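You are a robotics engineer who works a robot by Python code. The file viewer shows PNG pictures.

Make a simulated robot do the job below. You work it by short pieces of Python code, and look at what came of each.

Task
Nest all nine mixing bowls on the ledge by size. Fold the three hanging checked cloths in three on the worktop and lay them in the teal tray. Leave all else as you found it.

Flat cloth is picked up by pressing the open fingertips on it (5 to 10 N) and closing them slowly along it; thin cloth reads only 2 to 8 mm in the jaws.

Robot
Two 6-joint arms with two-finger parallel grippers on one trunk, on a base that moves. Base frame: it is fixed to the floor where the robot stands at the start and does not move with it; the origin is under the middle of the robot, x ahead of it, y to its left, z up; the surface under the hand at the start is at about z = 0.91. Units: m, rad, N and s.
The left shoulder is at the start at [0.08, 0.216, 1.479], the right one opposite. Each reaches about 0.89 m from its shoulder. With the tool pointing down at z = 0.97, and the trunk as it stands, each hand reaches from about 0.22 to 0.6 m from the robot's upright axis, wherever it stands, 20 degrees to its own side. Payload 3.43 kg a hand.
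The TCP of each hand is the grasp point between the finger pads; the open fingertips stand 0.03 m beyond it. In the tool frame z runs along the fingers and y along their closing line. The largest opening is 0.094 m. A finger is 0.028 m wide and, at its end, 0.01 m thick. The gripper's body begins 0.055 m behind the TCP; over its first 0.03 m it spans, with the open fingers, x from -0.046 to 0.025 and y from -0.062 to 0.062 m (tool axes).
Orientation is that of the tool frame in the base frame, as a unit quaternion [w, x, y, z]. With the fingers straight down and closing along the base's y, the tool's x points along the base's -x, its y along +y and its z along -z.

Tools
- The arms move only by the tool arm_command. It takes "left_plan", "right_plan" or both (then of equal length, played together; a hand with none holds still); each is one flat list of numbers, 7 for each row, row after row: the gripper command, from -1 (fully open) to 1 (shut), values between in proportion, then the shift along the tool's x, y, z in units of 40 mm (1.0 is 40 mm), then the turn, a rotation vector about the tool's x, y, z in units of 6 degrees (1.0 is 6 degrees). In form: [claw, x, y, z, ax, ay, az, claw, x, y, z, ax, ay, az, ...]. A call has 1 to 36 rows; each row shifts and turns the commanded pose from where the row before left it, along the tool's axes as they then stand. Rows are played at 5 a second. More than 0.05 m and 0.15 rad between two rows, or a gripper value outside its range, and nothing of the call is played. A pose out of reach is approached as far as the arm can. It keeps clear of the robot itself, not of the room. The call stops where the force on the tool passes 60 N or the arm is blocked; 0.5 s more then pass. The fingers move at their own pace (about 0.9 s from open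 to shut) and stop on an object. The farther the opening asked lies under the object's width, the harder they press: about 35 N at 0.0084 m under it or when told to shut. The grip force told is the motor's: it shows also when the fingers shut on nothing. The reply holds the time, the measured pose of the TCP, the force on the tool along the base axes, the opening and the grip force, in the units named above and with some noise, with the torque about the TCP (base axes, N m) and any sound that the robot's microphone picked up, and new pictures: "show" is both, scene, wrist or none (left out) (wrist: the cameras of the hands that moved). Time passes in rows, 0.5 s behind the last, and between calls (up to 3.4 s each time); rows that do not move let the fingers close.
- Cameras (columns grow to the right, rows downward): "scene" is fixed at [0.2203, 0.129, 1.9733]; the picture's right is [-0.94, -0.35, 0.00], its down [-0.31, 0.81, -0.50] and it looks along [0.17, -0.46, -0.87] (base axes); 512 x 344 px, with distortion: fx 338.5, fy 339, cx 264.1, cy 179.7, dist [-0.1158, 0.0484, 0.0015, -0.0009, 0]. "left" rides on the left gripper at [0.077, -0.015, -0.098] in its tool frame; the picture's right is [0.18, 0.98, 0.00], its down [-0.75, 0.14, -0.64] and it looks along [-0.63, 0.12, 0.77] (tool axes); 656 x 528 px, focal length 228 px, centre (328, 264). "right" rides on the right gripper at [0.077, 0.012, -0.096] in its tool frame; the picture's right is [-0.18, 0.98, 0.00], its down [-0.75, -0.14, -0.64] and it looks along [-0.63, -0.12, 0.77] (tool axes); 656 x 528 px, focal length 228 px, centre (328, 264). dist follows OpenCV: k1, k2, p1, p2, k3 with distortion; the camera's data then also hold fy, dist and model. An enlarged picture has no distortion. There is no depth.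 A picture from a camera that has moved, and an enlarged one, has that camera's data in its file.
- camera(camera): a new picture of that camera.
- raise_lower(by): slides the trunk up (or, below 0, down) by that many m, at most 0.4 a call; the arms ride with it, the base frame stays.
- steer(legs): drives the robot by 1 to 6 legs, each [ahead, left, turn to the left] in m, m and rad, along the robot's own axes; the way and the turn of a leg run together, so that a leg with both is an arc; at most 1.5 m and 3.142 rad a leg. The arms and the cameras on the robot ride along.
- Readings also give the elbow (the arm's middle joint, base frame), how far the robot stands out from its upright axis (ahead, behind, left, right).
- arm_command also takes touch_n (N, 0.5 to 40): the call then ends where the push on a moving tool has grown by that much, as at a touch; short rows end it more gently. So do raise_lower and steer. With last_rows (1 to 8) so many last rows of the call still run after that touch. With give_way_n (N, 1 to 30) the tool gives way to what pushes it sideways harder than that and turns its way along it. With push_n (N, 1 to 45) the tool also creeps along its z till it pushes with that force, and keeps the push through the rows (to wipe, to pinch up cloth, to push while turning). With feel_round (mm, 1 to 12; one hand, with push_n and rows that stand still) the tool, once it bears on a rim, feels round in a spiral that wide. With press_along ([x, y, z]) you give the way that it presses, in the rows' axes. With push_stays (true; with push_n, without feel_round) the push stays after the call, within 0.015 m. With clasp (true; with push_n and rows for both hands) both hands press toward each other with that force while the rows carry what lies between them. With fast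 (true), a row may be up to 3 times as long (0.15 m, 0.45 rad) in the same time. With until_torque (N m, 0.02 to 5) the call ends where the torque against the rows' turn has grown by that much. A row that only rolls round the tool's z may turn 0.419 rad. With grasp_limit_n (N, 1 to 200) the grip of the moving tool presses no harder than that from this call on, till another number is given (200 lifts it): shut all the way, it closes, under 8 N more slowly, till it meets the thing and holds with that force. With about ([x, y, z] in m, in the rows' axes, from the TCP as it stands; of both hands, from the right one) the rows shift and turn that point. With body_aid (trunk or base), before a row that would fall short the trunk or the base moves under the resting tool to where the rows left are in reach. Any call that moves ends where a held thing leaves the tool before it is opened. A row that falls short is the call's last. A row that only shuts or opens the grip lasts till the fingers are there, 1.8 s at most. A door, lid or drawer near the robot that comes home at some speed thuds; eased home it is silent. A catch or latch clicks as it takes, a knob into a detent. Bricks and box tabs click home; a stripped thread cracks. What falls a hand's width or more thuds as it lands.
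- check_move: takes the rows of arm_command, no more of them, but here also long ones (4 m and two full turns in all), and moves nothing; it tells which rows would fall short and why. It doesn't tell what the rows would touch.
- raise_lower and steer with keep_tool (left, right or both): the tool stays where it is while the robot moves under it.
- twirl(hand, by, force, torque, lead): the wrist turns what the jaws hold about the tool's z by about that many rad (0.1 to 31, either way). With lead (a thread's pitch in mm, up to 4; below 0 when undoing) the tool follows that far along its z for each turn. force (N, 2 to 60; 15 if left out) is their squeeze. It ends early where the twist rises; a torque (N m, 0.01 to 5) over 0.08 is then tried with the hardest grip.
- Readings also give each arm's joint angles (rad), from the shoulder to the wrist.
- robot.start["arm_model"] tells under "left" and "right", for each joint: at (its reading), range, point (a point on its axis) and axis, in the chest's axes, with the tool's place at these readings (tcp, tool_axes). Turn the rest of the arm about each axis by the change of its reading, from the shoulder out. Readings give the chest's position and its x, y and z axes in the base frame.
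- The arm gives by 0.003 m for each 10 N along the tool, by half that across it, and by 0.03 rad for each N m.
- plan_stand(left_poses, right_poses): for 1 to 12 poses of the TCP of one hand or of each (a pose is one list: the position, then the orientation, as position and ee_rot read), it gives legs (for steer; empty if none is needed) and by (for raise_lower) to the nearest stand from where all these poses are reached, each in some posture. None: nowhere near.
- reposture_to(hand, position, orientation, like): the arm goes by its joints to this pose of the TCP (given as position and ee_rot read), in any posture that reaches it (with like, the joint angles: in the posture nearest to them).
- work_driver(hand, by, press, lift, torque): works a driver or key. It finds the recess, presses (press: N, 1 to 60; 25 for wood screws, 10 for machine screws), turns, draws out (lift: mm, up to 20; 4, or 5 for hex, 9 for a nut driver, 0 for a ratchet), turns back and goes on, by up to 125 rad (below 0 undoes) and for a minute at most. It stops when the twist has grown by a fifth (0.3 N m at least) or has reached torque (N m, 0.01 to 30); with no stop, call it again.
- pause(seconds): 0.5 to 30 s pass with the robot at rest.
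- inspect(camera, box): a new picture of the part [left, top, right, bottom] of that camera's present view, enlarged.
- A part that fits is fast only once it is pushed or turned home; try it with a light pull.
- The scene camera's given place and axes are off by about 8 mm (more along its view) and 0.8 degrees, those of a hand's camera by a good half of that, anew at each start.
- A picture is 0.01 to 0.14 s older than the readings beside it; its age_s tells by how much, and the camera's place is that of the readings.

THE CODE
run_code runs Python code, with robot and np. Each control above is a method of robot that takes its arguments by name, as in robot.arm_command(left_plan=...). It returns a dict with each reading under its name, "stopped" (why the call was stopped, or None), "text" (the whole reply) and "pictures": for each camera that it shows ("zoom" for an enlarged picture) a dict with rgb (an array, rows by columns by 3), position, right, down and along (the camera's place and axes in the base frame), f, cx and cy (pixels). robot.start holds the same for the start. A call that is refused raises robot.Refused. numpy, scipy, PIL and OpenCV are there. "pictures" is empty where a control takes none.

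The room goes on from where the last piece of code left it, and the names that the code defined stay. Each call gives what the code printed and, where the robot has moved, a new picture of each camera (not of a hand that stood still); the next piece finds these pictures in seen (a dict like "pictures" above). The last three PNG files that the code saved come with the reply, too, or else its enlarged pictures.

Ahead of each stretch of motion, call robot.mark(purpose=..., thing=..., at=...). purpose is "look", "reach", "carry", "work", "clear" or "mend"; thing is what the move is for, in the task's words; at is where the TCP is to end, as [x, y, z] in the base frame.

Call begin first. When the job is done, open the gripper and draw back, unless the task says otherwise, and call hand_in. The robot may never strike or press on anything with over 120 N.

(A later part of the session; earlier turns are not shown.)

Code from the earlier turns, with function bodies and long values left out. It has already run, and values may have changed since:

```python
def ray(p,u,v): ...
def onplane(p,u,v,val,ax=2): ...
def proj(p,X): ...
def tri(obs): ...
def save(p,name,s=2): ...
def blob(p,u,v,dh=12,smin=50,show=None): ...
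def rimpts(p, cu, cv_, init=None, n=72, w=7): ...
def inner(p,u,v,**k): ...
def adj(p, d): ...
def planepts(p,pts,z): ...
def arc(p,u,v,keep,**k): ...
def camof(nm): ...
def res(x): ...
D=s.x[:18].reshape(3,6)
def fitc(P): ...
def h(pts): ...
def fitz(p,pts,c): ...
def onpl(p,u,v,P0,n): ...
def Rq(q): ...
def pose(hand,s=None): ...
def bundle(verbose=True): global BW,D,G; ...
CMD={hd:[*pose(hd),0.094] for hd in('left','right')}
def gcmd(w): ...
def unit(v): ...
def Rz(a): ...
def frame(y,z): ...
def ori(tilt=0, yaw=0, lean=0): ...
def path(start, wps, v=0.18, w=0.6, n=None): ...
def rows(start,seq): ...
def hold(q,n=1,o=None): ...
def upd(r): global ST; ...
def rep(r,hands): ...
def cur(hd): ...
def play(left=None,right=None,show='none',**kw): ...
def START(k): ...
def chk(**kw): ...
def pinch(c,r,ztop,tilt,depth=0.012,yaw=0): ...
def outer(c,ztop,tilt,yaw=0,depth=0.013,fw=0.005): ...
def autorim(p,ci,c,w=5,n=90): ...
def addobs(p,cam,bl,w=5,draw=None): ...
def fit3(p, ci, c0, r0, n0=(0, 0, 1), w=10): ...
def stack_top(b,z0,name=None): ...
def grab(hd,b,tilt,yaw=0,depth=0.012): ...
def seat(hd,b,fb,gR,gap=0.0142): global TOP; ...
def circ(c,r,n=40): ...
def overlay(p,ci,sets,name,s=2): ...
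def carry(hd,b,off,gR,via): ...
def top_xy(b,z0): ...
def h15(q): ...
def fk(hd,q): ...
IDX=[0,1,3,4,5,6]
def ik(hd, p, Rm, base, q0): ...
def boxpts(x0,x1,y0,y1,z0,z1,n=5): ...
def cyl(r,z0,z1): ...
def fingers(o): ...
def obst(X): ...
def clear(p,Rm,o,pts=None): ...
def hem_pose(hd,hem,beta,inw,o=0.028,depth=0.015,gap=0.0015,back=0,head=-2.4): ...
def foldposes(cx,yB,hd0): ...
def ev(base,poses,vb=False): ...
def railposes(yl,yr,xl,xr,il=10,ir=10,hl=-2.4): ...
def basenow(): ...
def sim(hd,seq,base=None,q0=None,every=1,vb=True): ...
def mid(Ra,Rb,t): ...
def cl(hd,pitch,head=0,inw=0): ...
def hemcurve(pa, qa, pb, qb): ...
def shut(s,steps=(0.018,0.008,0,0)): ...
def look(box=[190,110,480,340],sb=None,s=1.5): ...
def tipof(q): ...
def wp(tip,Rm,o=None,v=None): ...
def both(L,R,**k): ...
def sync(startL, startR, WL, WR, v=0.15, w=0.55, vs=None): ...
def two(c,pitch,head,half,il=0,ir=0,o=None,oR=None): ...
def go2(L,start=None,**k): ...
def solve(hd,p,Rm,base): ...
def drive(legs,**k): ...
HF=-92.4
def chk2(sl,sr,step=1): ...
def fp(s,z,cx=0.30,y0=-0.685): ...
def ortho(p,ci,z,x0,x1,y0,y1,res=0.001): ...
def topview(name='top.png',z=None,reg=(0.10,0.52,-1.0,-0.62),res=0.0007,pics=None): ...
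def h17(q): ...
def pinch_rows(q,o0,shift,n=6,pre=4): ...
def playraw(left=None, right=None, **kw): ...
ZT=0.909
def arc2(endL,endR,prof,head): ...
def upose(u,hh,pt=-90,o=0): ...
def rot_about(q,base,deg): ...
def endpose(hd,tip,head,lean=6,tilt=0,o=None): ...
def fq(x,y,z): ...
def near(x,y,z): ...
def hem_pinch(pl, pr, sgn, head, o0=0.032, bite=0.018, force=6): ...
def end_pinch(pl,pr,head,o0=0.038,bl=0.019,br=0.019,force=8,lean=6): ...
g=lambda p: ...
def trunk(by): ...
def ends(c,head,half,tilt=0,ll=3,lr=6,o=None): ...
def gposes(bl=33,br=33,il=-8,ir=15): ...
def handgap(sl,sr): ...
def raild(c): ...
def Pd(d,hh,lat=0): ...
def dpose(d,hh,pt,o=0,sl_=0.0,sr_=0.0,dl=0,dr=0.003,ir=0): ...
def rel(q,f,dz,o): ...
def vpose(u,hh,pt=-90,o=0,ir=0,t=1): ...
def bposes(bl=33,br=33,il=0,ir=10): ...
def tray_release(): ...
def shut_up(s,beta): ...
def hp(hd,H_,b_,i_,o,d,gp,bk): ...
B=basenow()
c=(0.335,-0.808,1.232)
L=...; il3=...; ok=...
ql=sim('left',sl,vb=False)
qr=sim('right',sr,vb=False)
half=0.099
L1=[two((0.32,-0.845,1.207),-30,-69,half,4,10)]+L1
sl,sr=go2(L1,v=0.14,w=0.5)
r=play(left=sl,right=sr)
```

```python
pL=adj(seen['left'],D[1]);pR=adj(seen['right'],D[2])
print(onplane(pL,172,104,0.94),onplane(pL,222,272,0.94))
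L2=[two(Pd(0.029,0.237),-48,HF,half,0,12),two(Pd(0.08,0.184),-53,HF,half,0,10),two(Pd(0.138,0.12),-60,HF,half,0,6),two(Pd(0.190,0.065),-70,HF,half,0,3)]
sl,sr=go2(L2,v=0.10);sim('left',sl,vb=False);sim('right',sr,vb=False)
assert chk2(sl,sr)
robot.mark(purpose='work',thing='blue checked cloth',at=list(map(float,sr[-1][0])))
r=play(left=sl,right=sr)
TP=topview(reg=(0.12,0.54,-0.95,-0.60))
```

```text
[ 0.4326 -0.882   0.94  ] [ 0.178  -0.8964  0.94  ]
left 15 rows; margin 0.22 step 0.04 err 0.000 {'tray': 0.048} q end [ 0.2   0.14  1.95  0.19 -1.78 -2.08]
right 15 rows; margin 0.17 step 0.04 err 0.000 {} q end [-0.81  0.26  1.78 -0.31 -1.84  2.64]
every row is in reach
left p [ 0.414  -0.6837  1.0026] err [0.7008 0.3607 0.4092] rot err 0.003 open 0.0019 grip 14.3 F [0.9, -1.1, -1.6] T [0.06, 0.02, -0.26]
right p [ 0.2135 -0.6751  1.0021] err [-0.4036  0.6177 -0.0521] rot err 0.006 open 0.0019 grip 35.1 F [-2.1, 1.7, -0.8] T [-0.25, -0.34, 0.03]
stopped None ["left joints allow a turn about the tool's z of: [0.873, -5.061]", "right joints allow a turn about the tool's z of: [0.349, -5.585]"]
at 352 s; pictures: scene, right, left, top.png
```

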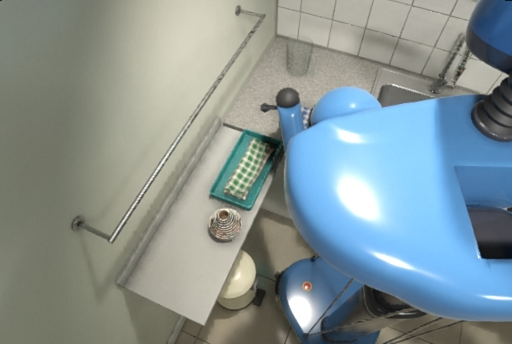

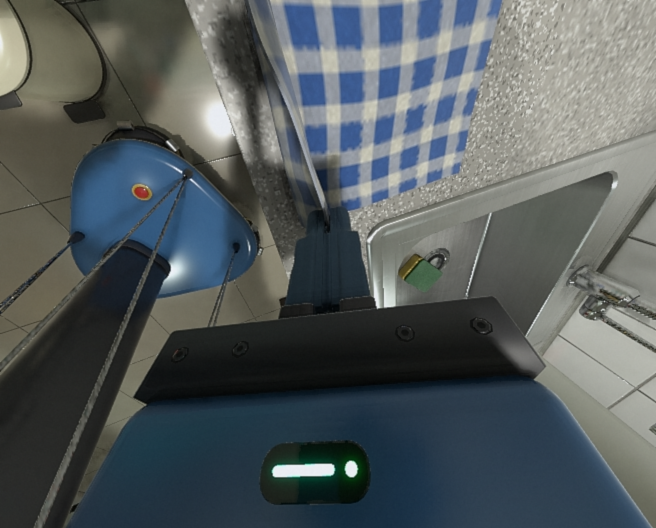

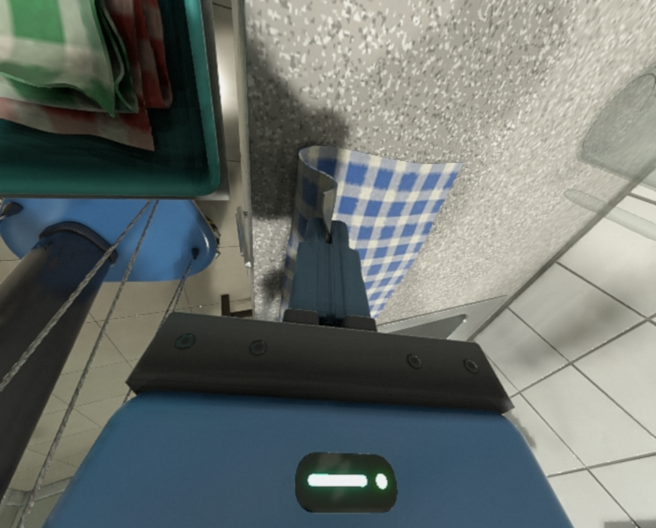

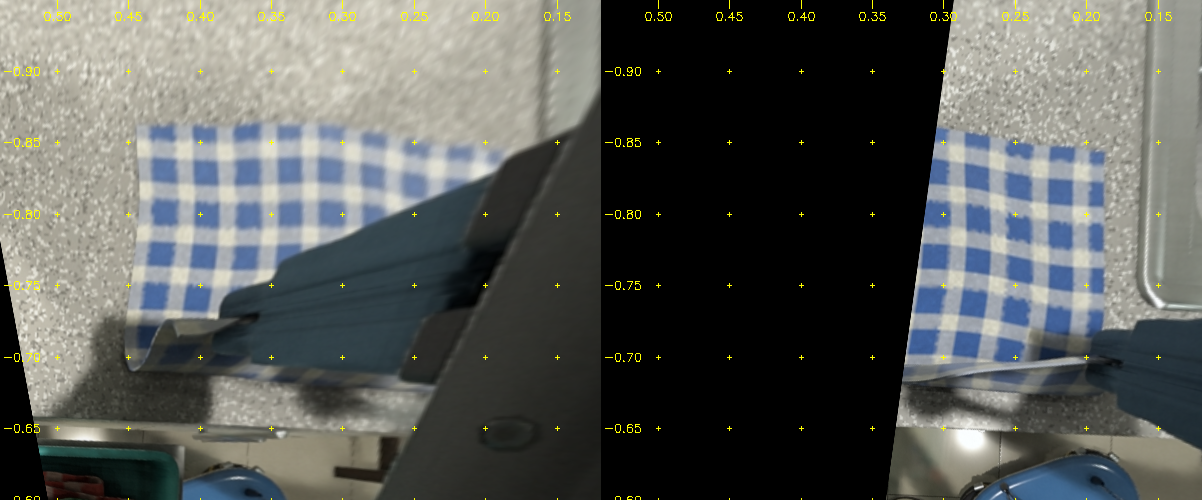

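```python
p1,p2=adj(TP[0],D[1]),adj(TP[1],D[2])
print(onplane(p1,462,163,0.912),onplane(p2,459,174,0.912))
HC=-92.6;eC=Rz(HC)@[1,0,0];eS=Rz(HC)@[0,1,0]
AL=np.array([0.444,-0.861,ZT]);AR=np.array([0.187,-0.845,ZT])
def dpose(d,hh,pt,o=0,ir=0):
    a=AL-eS*0.040-eC*d+[0,0,hh];b=AR+eS*0.015-eC*(d+0.001)+[0,0,hh]
    return wp(a,cl('left',pt,HC),o),wp(b,cl('right',pt,HC,ir),o)
L3=[dpose(0.152,0.062,-80,ir=1),dpose(0.131,0.044,-90),dpose(0.122,0.019,-95)]
sl,sr=go2(L3,v=0.07);sim('left',sl,vb=False);sim('right',sr,vb=False);print(np.linalg.norm(tipof(sl[-1])-tipof(sr[-1])))
assert chk2(sl,sr)
robot.mark(purpose='work',thing='blue checked cloth',at=list(map(float,sr[-1][0])))
r=play(left=sl,right=sr)
K=look([190,80,510,320]);TP=topview(z=0.914,reg=(0.12,0.54,-0.90,-0.60))
```

```text
[ 0.4446 -0.8603  0.912 ] [ 0.1862 -0.8439  0.912 ]
left 7 rows; margin 0.06 step 0.12 err 0.000 {'top': 0.017} q end [ 0.04  0.45  1.39 -0.04 -1.91 -2.01]
right 7 rows; margin 0.06 step 0.09 err 0.000 {'top': 0.017} q end [-0.56  0.44  1.41  0.07 -1.89  2.54]
0.20253126577208733
every row is in reach
left p [ 0.4092 -0.7409  0.9578] err [-0.2569 -0.9769 -0.0858] rot err 0.006 open 0.0019 grip 14.5 F [1.6, 1.5, -2.5] T [-0.03, 0.31, -0.25]
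right p [ 0.2068 -0.7253  0.9584] err [-0.6456  0.119   0.5142] rot err 0.008 open 0.0019 grip 35.4 F [-2.8, 1.7, -2.0] T [-0.13, -0.5, -0.08]
stopped None ["left joints allow a turn about the tool's z of: [0.873, -4.887]", "right joints allow a turn about the tool's z of: [0.349, -5.411]"]
at 354 s; pictures: scene, right, left, k1.png, k2.png, top.png
```

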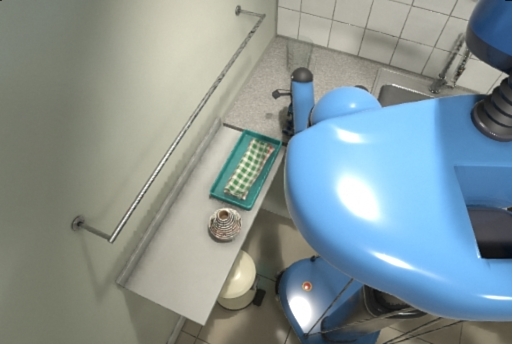

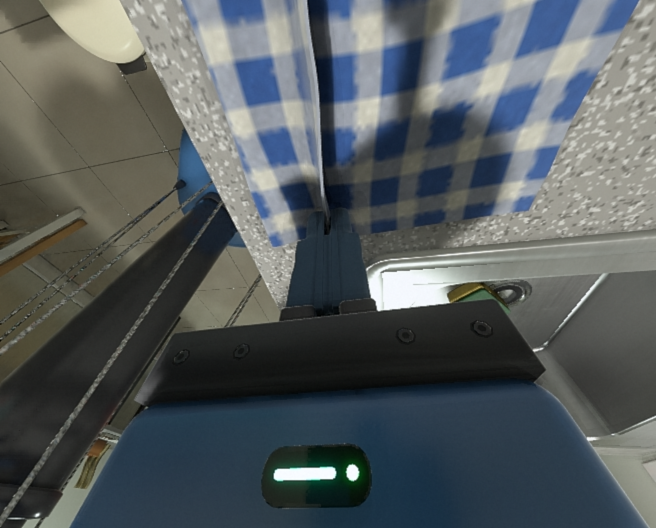

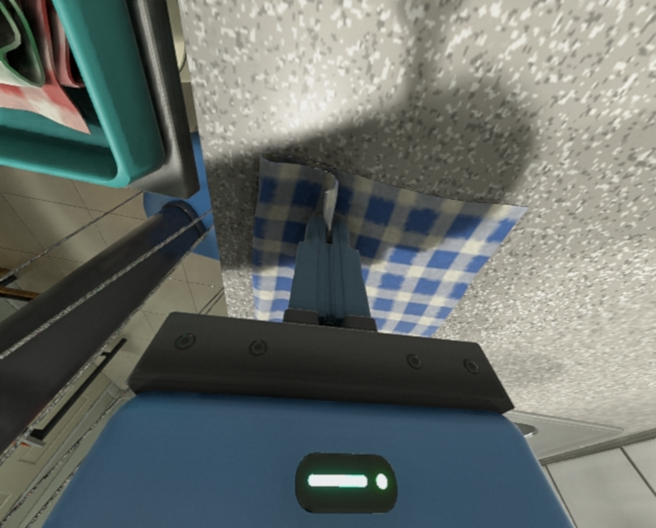

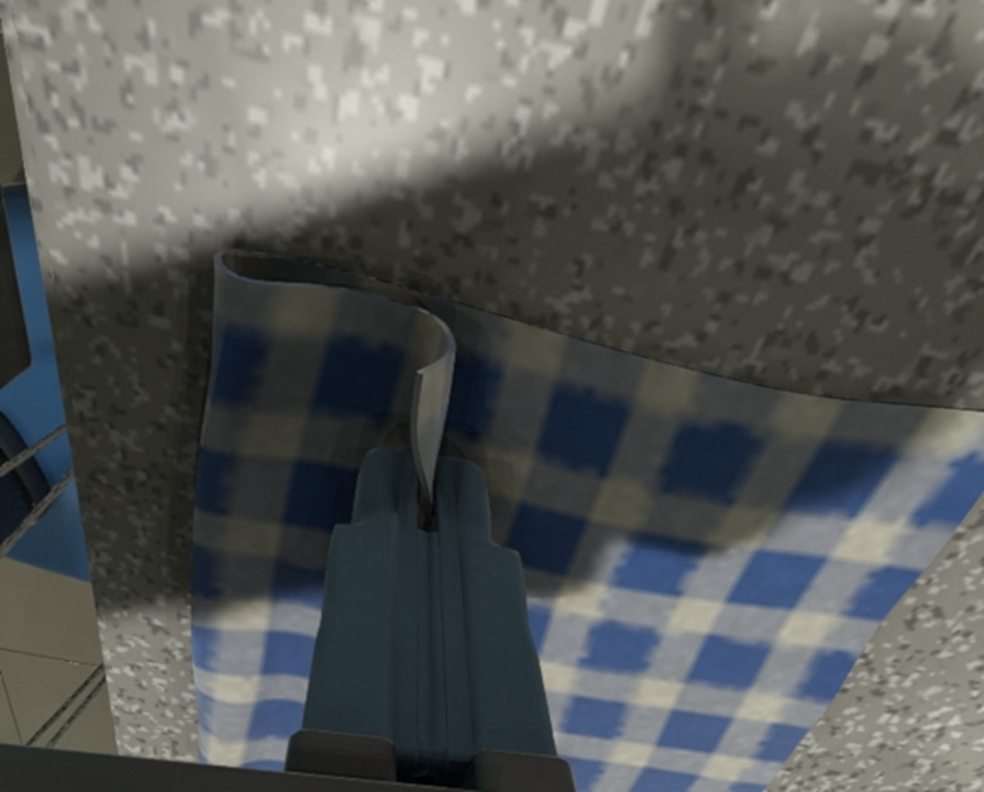

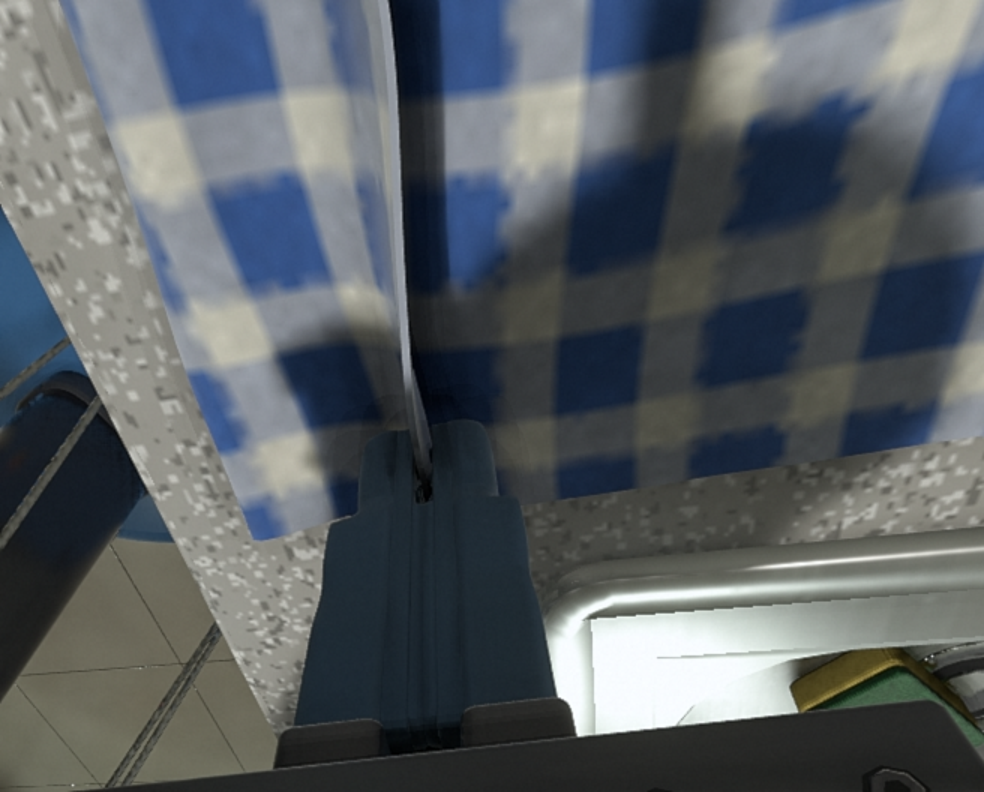

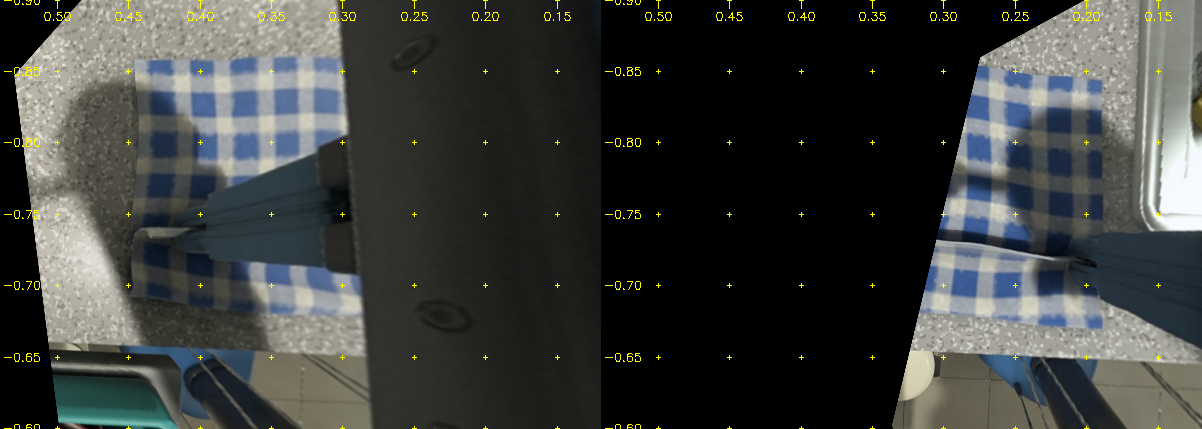

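```python
tL,tR=cur('left'),cur('right')
q=(rel(tL,0.004,0.001,0.015),rel(tR,0.004,0.001,0.015))
W=[(rel(tL,0.014,0.002,0.03),rel(tR,0.014,0.002,0.03)),(rel(tL,0.020,0.010,0.032),rel(tR,0.020,0.010,0.032)),(rel(tL,0.032,0.028,0.032),rel(tR,0.032,0.028,0.032))]
sl,sr=go2(W,start=q,v=0.05)
robot.mark(purpose='clear',thing='blue checked cloth',at=list(map(float,sr[-1][0])))
r=play(left=hold(q[0],3)+sl,right=hold(q[1],3)+sr)
sl,sr=go2([(wp(fq(0.429,-0.854,0.032),cl('left',-92,HC),0.032),wp(fq(0.203,-0.841,0.032),cl('right',-92,HC),0.032))],v=0.12)
sim('left',sl,vb=False);assert chk2(sl,sr)
robot.mark(purpose='reach',thing='blue checked cloth',at=[0.203,-0.84,0.941])
r=play(left=sl,right=sr)
K=look([60,90,420,330]);TP=topview(z=0.914,reg=(0.12,0.54,-0.90,-0.60))
```

```text
left p [ 0.4082 -0.7725  0.9853] err [ 0.4516  0.3671 -0.5   ] rot err 0.003 open 0.032 grip 0.1 F [1.2, 1.2, -2.6] T [-0.03, 0.24, -0.24]
right p [ 0.2058 -0.7568  0.9862] err [ 0.4516  0.4671 -0.2   ] rot err 0.002 open 0.0322 grip 0.1 F [-2.8, 3.4, -2.0] T [-0.54, -0.47, 0.04]
stopped None ["left joints allow a turn about the tool's z of: [0.873, -4.887]", "right joints allow a turn about the tool's z of: [0.524, -5.411]"]
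left 5 rows; margin 0.10 step 0.16 err 0.000 {'top': 0.03} q end [ 0.01  0.83  0.75 -0.01 -1.61 -1.96]
every row is in reach
left p [ 0.4284 -0.8548  0.9717] err [-0.5525  0.2459  0.7183] rot err 0.003 open 0.032 grip 0.0 F [2.0, 0.2, -0.3] T [0.1, 0.37, -0.26]
right p [ 0.2021 -0.8418  0.9707] err [-0.8525  0.2459 -0.2817] rot err 0.007 open 0.0322 grip 0.1 F [-1.1, 3.2, -0.6] T [-0.49, -0.24, -0.06]
stopped None ["left joints allow a turn about the tool's z of: [1.047, -4.887]", "right joints allow a turn about the tool's z of: [0.524, -5.236]"]
at 358 s; pictures: scene, right, left, k1.png, k2.png, top.png
```

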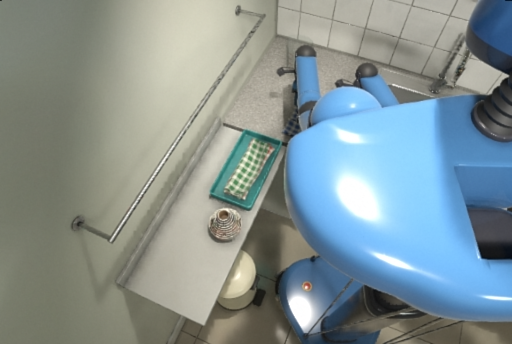

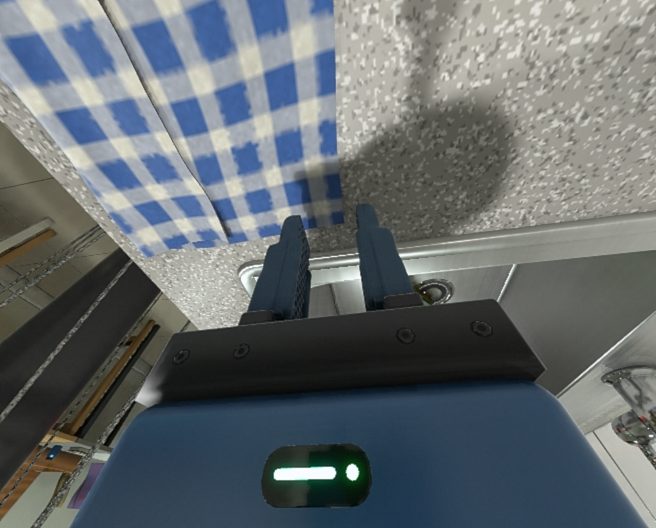

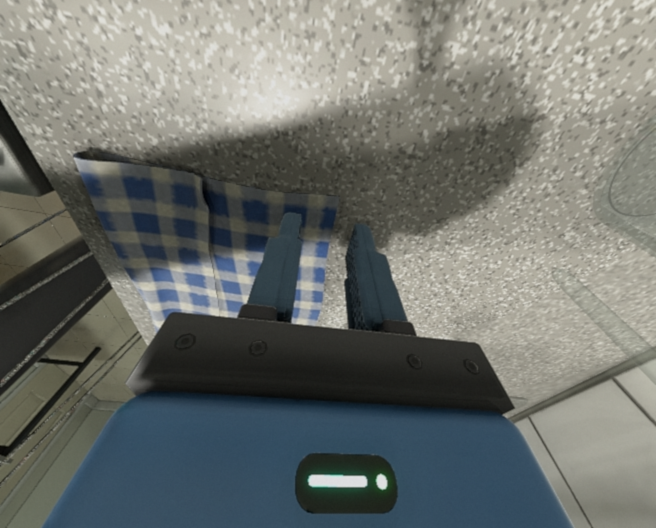

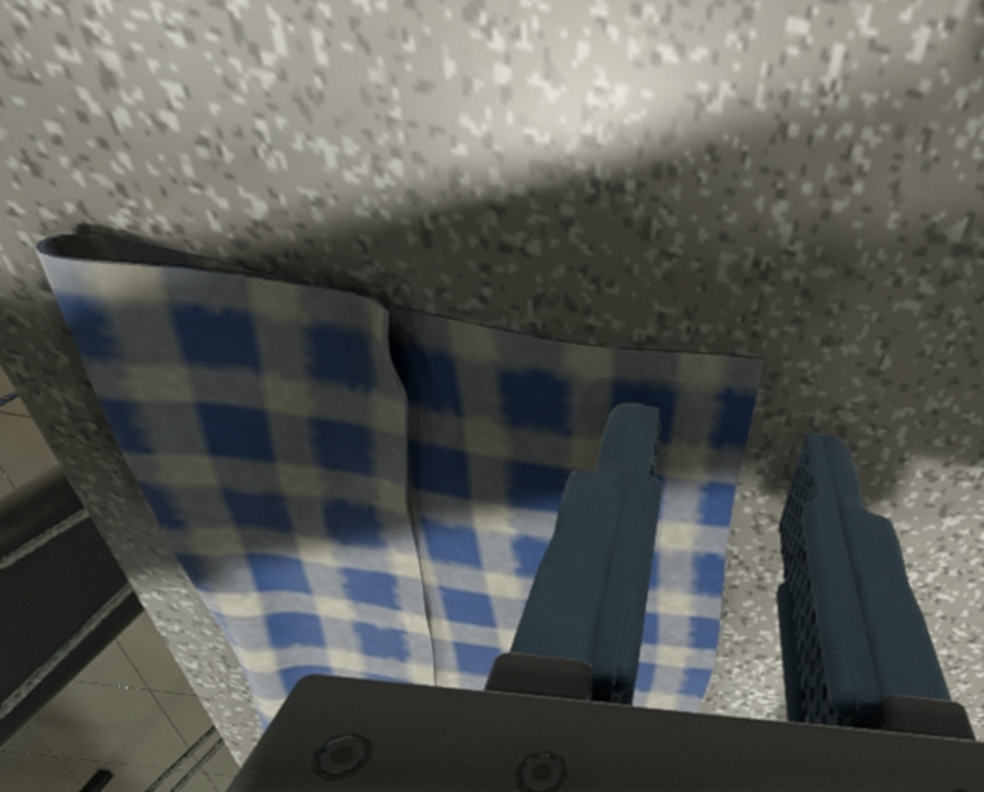

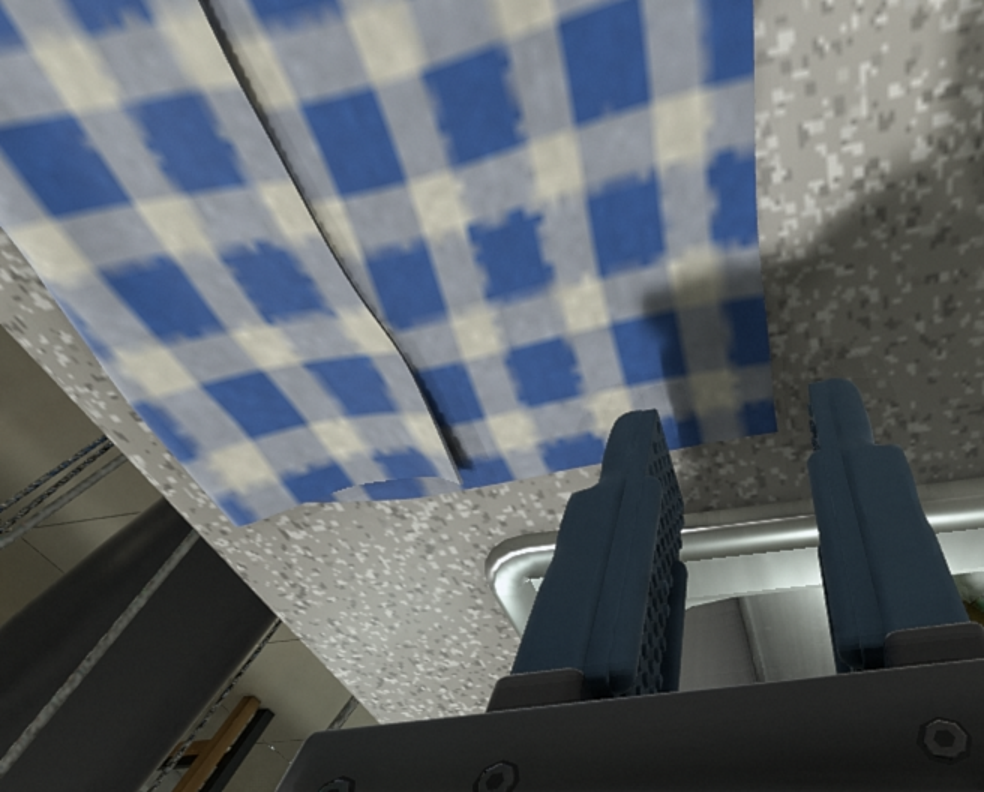

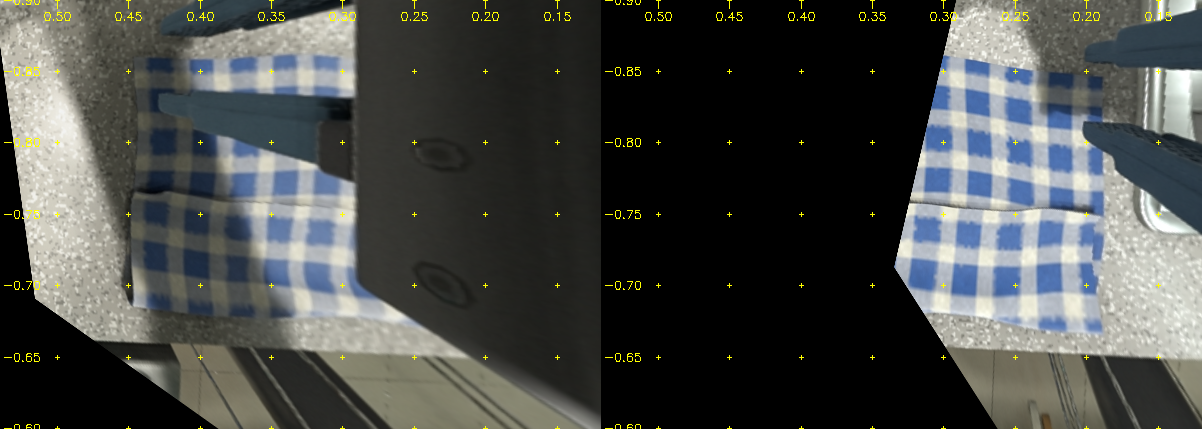

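```python
k1,k2=adj(K[0],D[1]),adj(K[1],D[2])
AL=onplane(k1,*h15([764,358]),0.9115);AL2=onplane(k1,*h15([753,420]),0.9115);AR=onplane(k2,*h15([777,432]),0.9115);AR2=onplane(k2,*h15([770,360]),0.9115)
FL_=onplane(k1,*h15([39,246]),0.917);FR_=onplane(k2,*h15([236,527]),0.916);IL=onplane(k1,*h15([390,310]),0.914);IR=onplane(k2,*h15([461,484]),0.914)
print(AL,AL2,AR,AR2,FL_,FR_,IL,IR)
pl=AL2+eS*((AL-AL2)@eS-0.016);pr=AR2+eS*((AR-AR2)@eS+0.016);print(pl,pr)
robot.mark(purpose='reach',thing='blue checked cloth',at=[float(pr[0]),float(pr[1]),0.941])
r=hem_pinch(pl,pr,-1,HC,bite=0.02)
K=look([190,120,450,320])
```

```text
[ 0.446  -0.8608  0.9115] [ 0.4277 -0.8609  0.9115] [ 0.1872 -0.8464  0.9115] [ 0.2088 -0.8484  0.9115] [ 0.4498 -0.6905  0.917 ] [ 0.1901 -0.669   0.916 ] [ 0.4454 -0.7669  0.914 ] [ 0.19   -0.7493  0.914 ]
[ 0.43   -0.861   0.9115] [ 0.2031 -0.8482  0.9115]
every row is in reach
left p [ 0.4303 -0.8584  0.9449] err [ 0.2212  0.1443 -0.0589] rot err 0.002 open 0.032 grip 0.1 F [1.5, 2.0, 0.6] T [-0.07, 0.29, -0.31]
right p [ 0.2037 -0.8457  0.9444] err [ 0.4568  0.041  -0.5589] rot err 0.005 open 0.0322 grip 0.1 F [-3.0, 3.2, -1.1] T [-0.43, -0.53, 0.08]
stopped None ["left joints allow a turn about the tool's z of: [1.047, -4.887]", "right joints allow a turn about the tool's z of: [0.524, -5.236]"]
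left p [ 0.4297 -0.8446  0.9419] err [-1.0366 -0.5407 -3.0589] rot err 0.006 open 0.007 grip 9.6 F [-0.7, 0.3, 6.9] T [-0.04, 0.27, -0.33]
right p [ 0.2046 -0.8309  0.9411] err [ 0.6991  0.3559 -3.8589] rot err 0.010 open 0.0021 grip 13.1 F [-1.4, -0.7, 3.4] T [-0.05, -0.57, -0.01]
stopped None ["left joints allow a turn about the tool's z of: [1.047, -4.887]", "right joints allow a turn about the tool's z of: [0.524, -5.236]"]
left p [ 0.4315 -0.844   0.9528] err [ 1.8  0.6 -6.1] rot err 0.006 open 0.0 grip 27.5 F [1.7, 1.6, -1.1] T [0.03, 0.27, -0.35]
right p [ 0.2046 -0.8314  0.9528] err [ 0.  -0.5 -5.3] rot err 0.008 open 0.0019 grip 13.1 F [-2.8, 2.6, -0.8] T [-0.43, -0.54, 0.01]
stopped stopped in row 5 (left hand): the held thing left the tool; the commanded pose is now the measured one ["left joints allow a turn about the tool's z of: [1.047, -4.887]", "right joints allow a turn about the tool's z of: [0.524, -5.236]", 'stopped in row 5 (left hand): the held thing left the tool; the commanded pose is now the measured one']
at 363 s; pictures: scene, right, left, k1.png, k2.png
```

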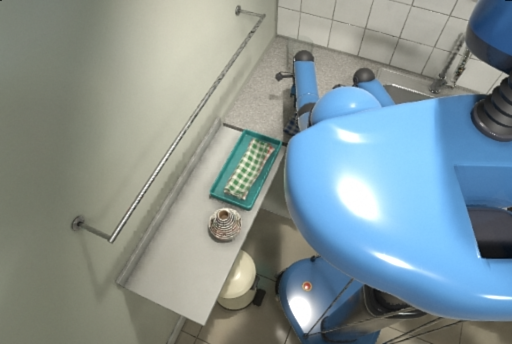

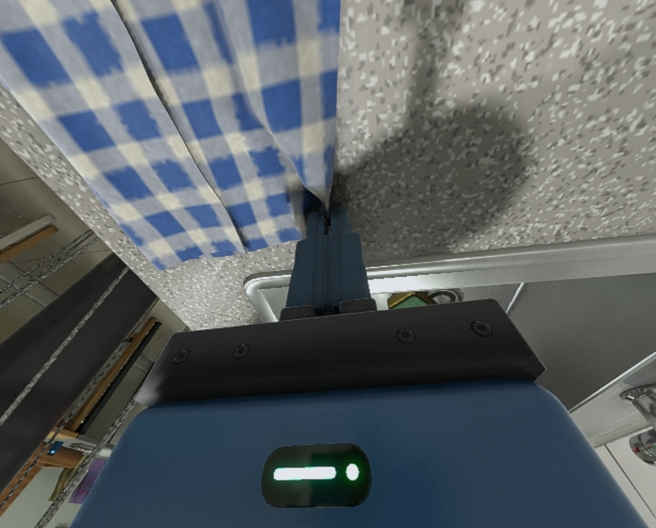

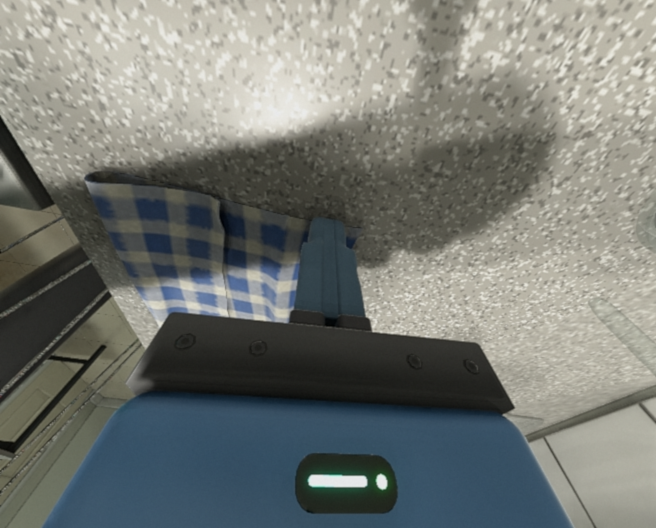

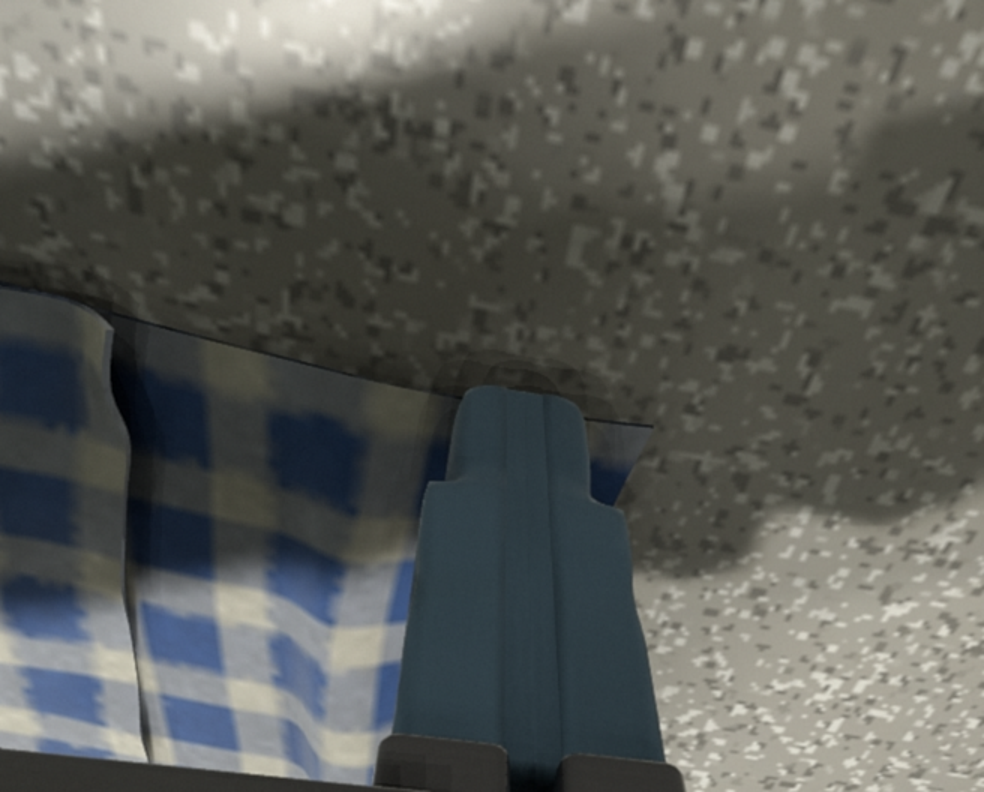

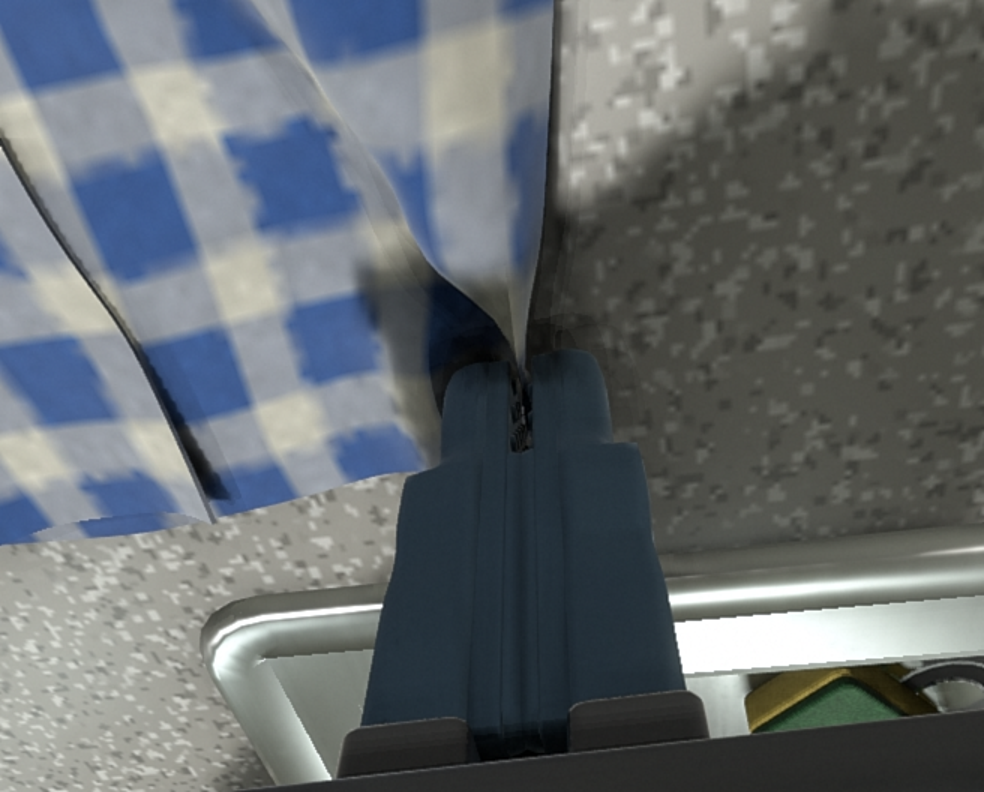

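```python
k1=adj(K[0],D[1]);AL=onplane(k1,*h15([653,426]),0.9118);AL2=onplane(k1,*h15([620,497]),0.9118);print(AL,AL2)
o0=0.034;bite=0.023;e=-eC
pl=AL2+eS*((AL-AL2)@eS-0.017);gl=pl+e*(bite-o0/2);gl[2]=ZT+0.006
Rl=cl('left',-93,HC)
robot.mark(purpose='mend',thing='blue checked cloth',at=list(map(float,gl+[0,0,0.026])))
sl=path(cur('left'),[wp(gl+[0,0,0.012],Rl,o0),wp(gl+[0,0,0.011],Rl,o0,0.005),wp(gl,Rl,o0)],v=0.06)
r=play(left=sl)
r=playraw(left=pinch_rows(CMD['left'],o0,e,n=7,pre=4),push_n=8)
K=look([190,120,450,320])
```

```text
[ 0.4372 -0.867   0.9118] [ 0.4208 -0.8645  0.9118]
left p [ 0.42   -0.8599  0.9454] err [-0.4998  0.1182  0.4411] rot err 0.004 open 0.0339 grip 0.0 F [-0.1, 2.6, -1.6] T [-0.06, 0.03, -0.38]
stopped None ["left joints allow a turn about the tool's z of: [1.047, -4.887]"]
left p [ 0.4205 -0.8461  0.9414] err [-0.7029 -1.5659 -3.5589] rot err 0.009 open 0.0019 grip 34.7 F [-0.2, -0.3, 8.9] T [-0.01, 0.12, -0.31]
stopped None ["left joints allow a turn about the tool's z of: [1.047, -4.887]"]
at 368 s; pictures: scene, left, k1.png, k2.png
```

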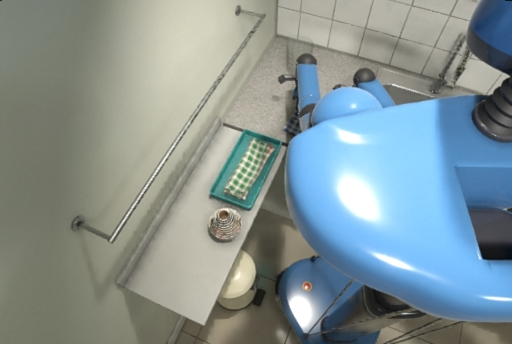

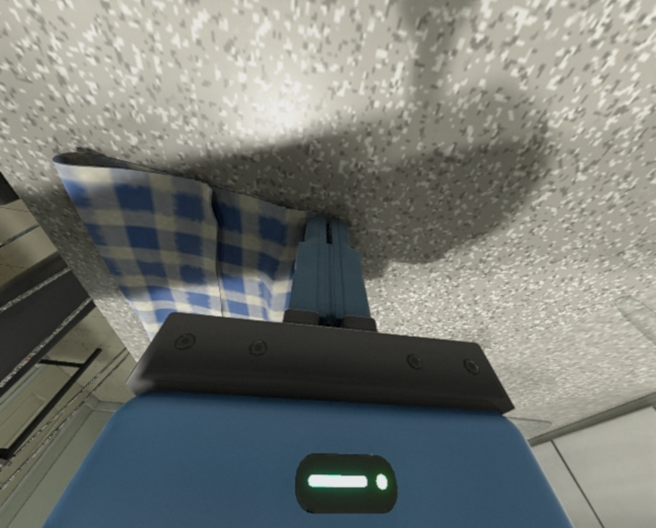

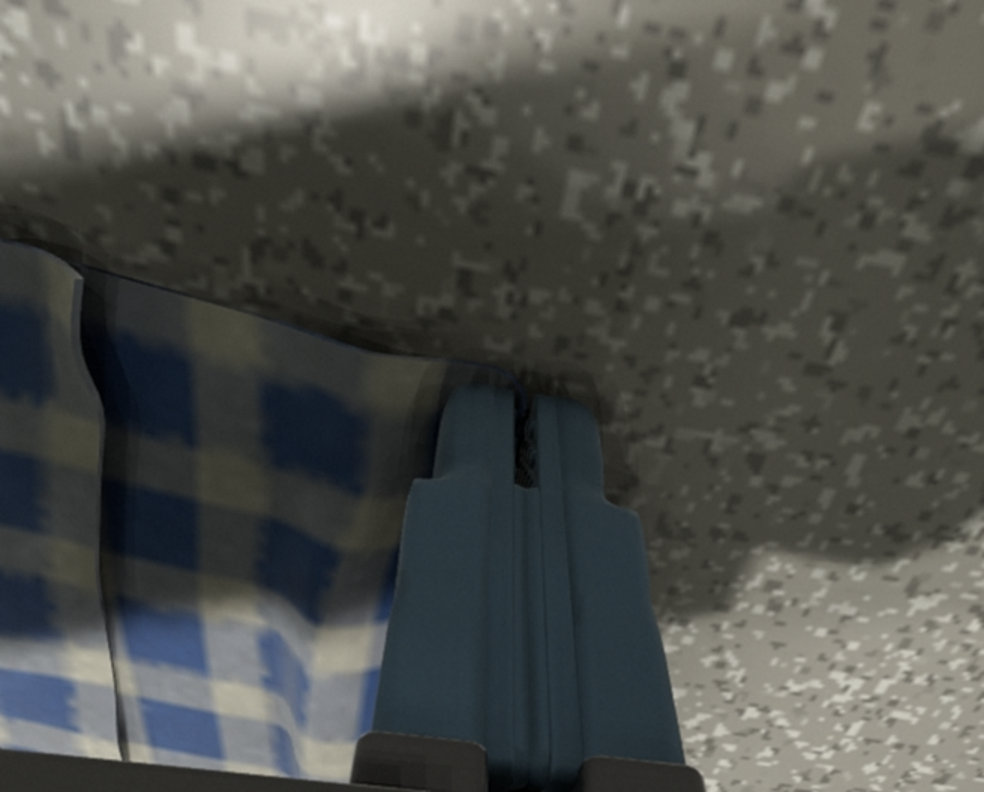

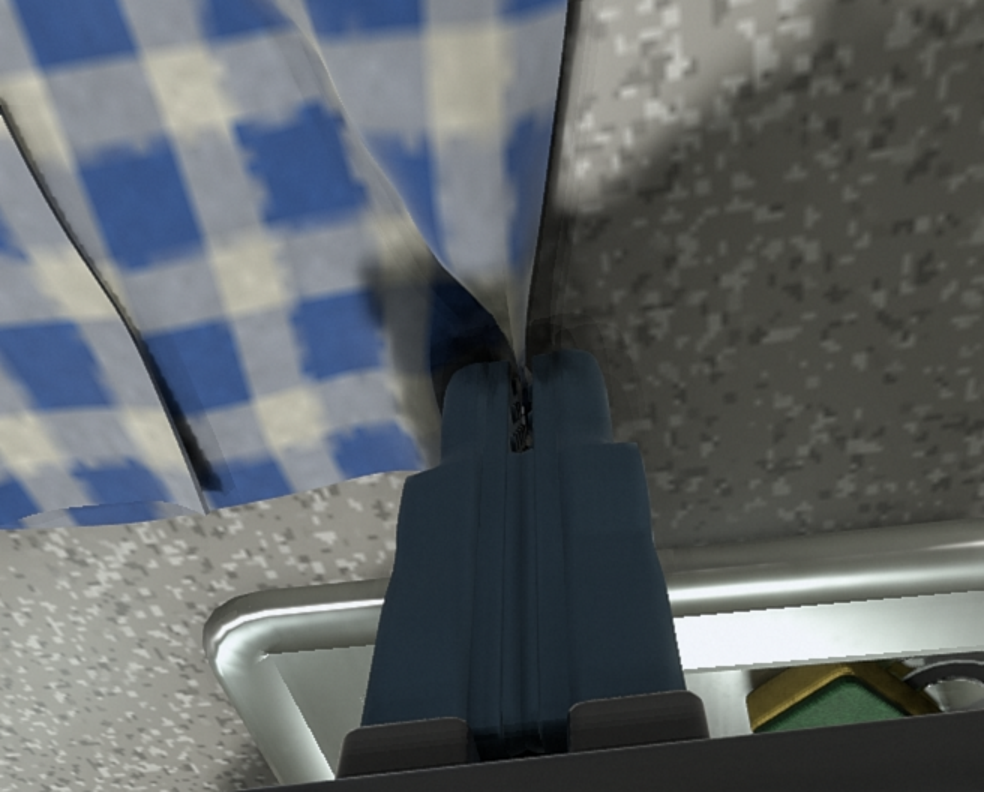

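```python
pL=adj(seen['left'],D[1]);k1,k2=adj(K[0],D[1]),adj(K[1],D[2]);pR=adj(robot.camera(camera='right')['pictures']['right'],D[2])
FL_=onplane(pL,54,158,0.917);IL=onplane(k1,*h15([82,272]),0.914);IR=onplane(k2,*h15([205,512]),0.914);FR_=onplane(pR,159,268,0.916)
print(FL_,IL,FR_,IR,onplane(k1,*h15([440,358]),0.912),onplane(k2,*h15([420,470]),0.914))
tL,tR=tipof(cur('left')),tipof(cur('right'));print(tL,tR,np.linalg.norm((tL-tR)[:2]))
uL,uR=(tL-FL_)@eC,(tR-FR_)@eC;print(uL,uR,(tL-FL_)@eS,(tR-FR_)@eS)
aL,aR=tL-eC*uL,tR-eC*uR
def vpose(u,hh,pt=-90,o=0,ir=0,t=1):
    a=aL+eC*u+eS*0.004*t;b=aR+eC*u-eS*0.003*t;a[2]=b[2]=ZT+hh
    return wp(a,cl('left',pt,HC),o),wp(b,cl('right',pt,HC,ir),o)
a,b=cur('left'),cur('right')
W=[((a[0]+[0,0,0.012],a[1],0),(b[0]+[0,0,0.001],b[1],0)),vpose(0.143,0.047,-86,t=0.3),vpose(0.096,0.070,-79,t=0.6),vpose(0.047,0.054,-72,ir=1),vpose(0.018,0.021,-67,ir=2)]
sl,sr=go2(W,v=0.07,vs=[0.025,None,None,None,None])
sim('left',sl,vb=False);sim('right',sr,vb=False)
assert chk2(sl,sr) and 0.14<uL<0.17 and 0.145<uR<0.175
robot.mark(purpose='work',thing='blue checked cloth',at=list(map(float,sr[-1][0])))
r=play(left=sl,right=sr)
K=look([220,90,520,330]);TP=topview(z=0.916,reg=(0.12,0.54,-0.90,-0.60))
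```

```text
[ 0.4506 -0.6999  0.917 ] [ 0.4459 -0.7774  0.914 ] [ 0.1878 -0.6792  0.916 ] [ 0.1906 -0.7571  0.914 ] [ 0.4394 -0.831   0.912 ] [ 0.1926 -0.8032  0.914 ]
[ 0.4206 -0.8448  0.9114] [ 0.2037 -0.8288  0.9234] 0.21754526535935506
0.1460822223600365 0.14877403502657432 -0.023344033490423785 0.022712162135236167
left 17 rows; margin 0.21 step 0.14 err 0.000 {'tray': 0.041, 'top': 0.002} q end [ 0.23  0.15  1.77  0.23 -1.59 -2.14]
right 17 rows; margin 0.14 step 0.10 err 0.000 {'top': 0.013} q end [-0.81  0.22  1.68 -0.36 -1.7   2.67]
every row is in reach
left p [ 0.4309 -0.7028  0.9525] err [-0.0867  2.5051 -5.1151] rot err 0.009 open 0.0018 grip 35.2 F [-1.9, 1.3, -1.1] T [-0.05, 0.11, -0.44]
right p [ 0.2077 -0.6862  0.9577] err [1.5876 0.0756 0.1017] rot err 0.004 open 0.0019 grip 13.0 F [0.2, 3.4, -1.1] T [-0.47, -0.33, 0.08]
stopped None ["left joints allow a turn about the tool's z of: [0.873, -5.061]", "right joints allow a turn about the tool's z of: [0.349, -5.585]"]
at 371 s; pictures: scene, right, left, k1.png, k2.png, top.png
```

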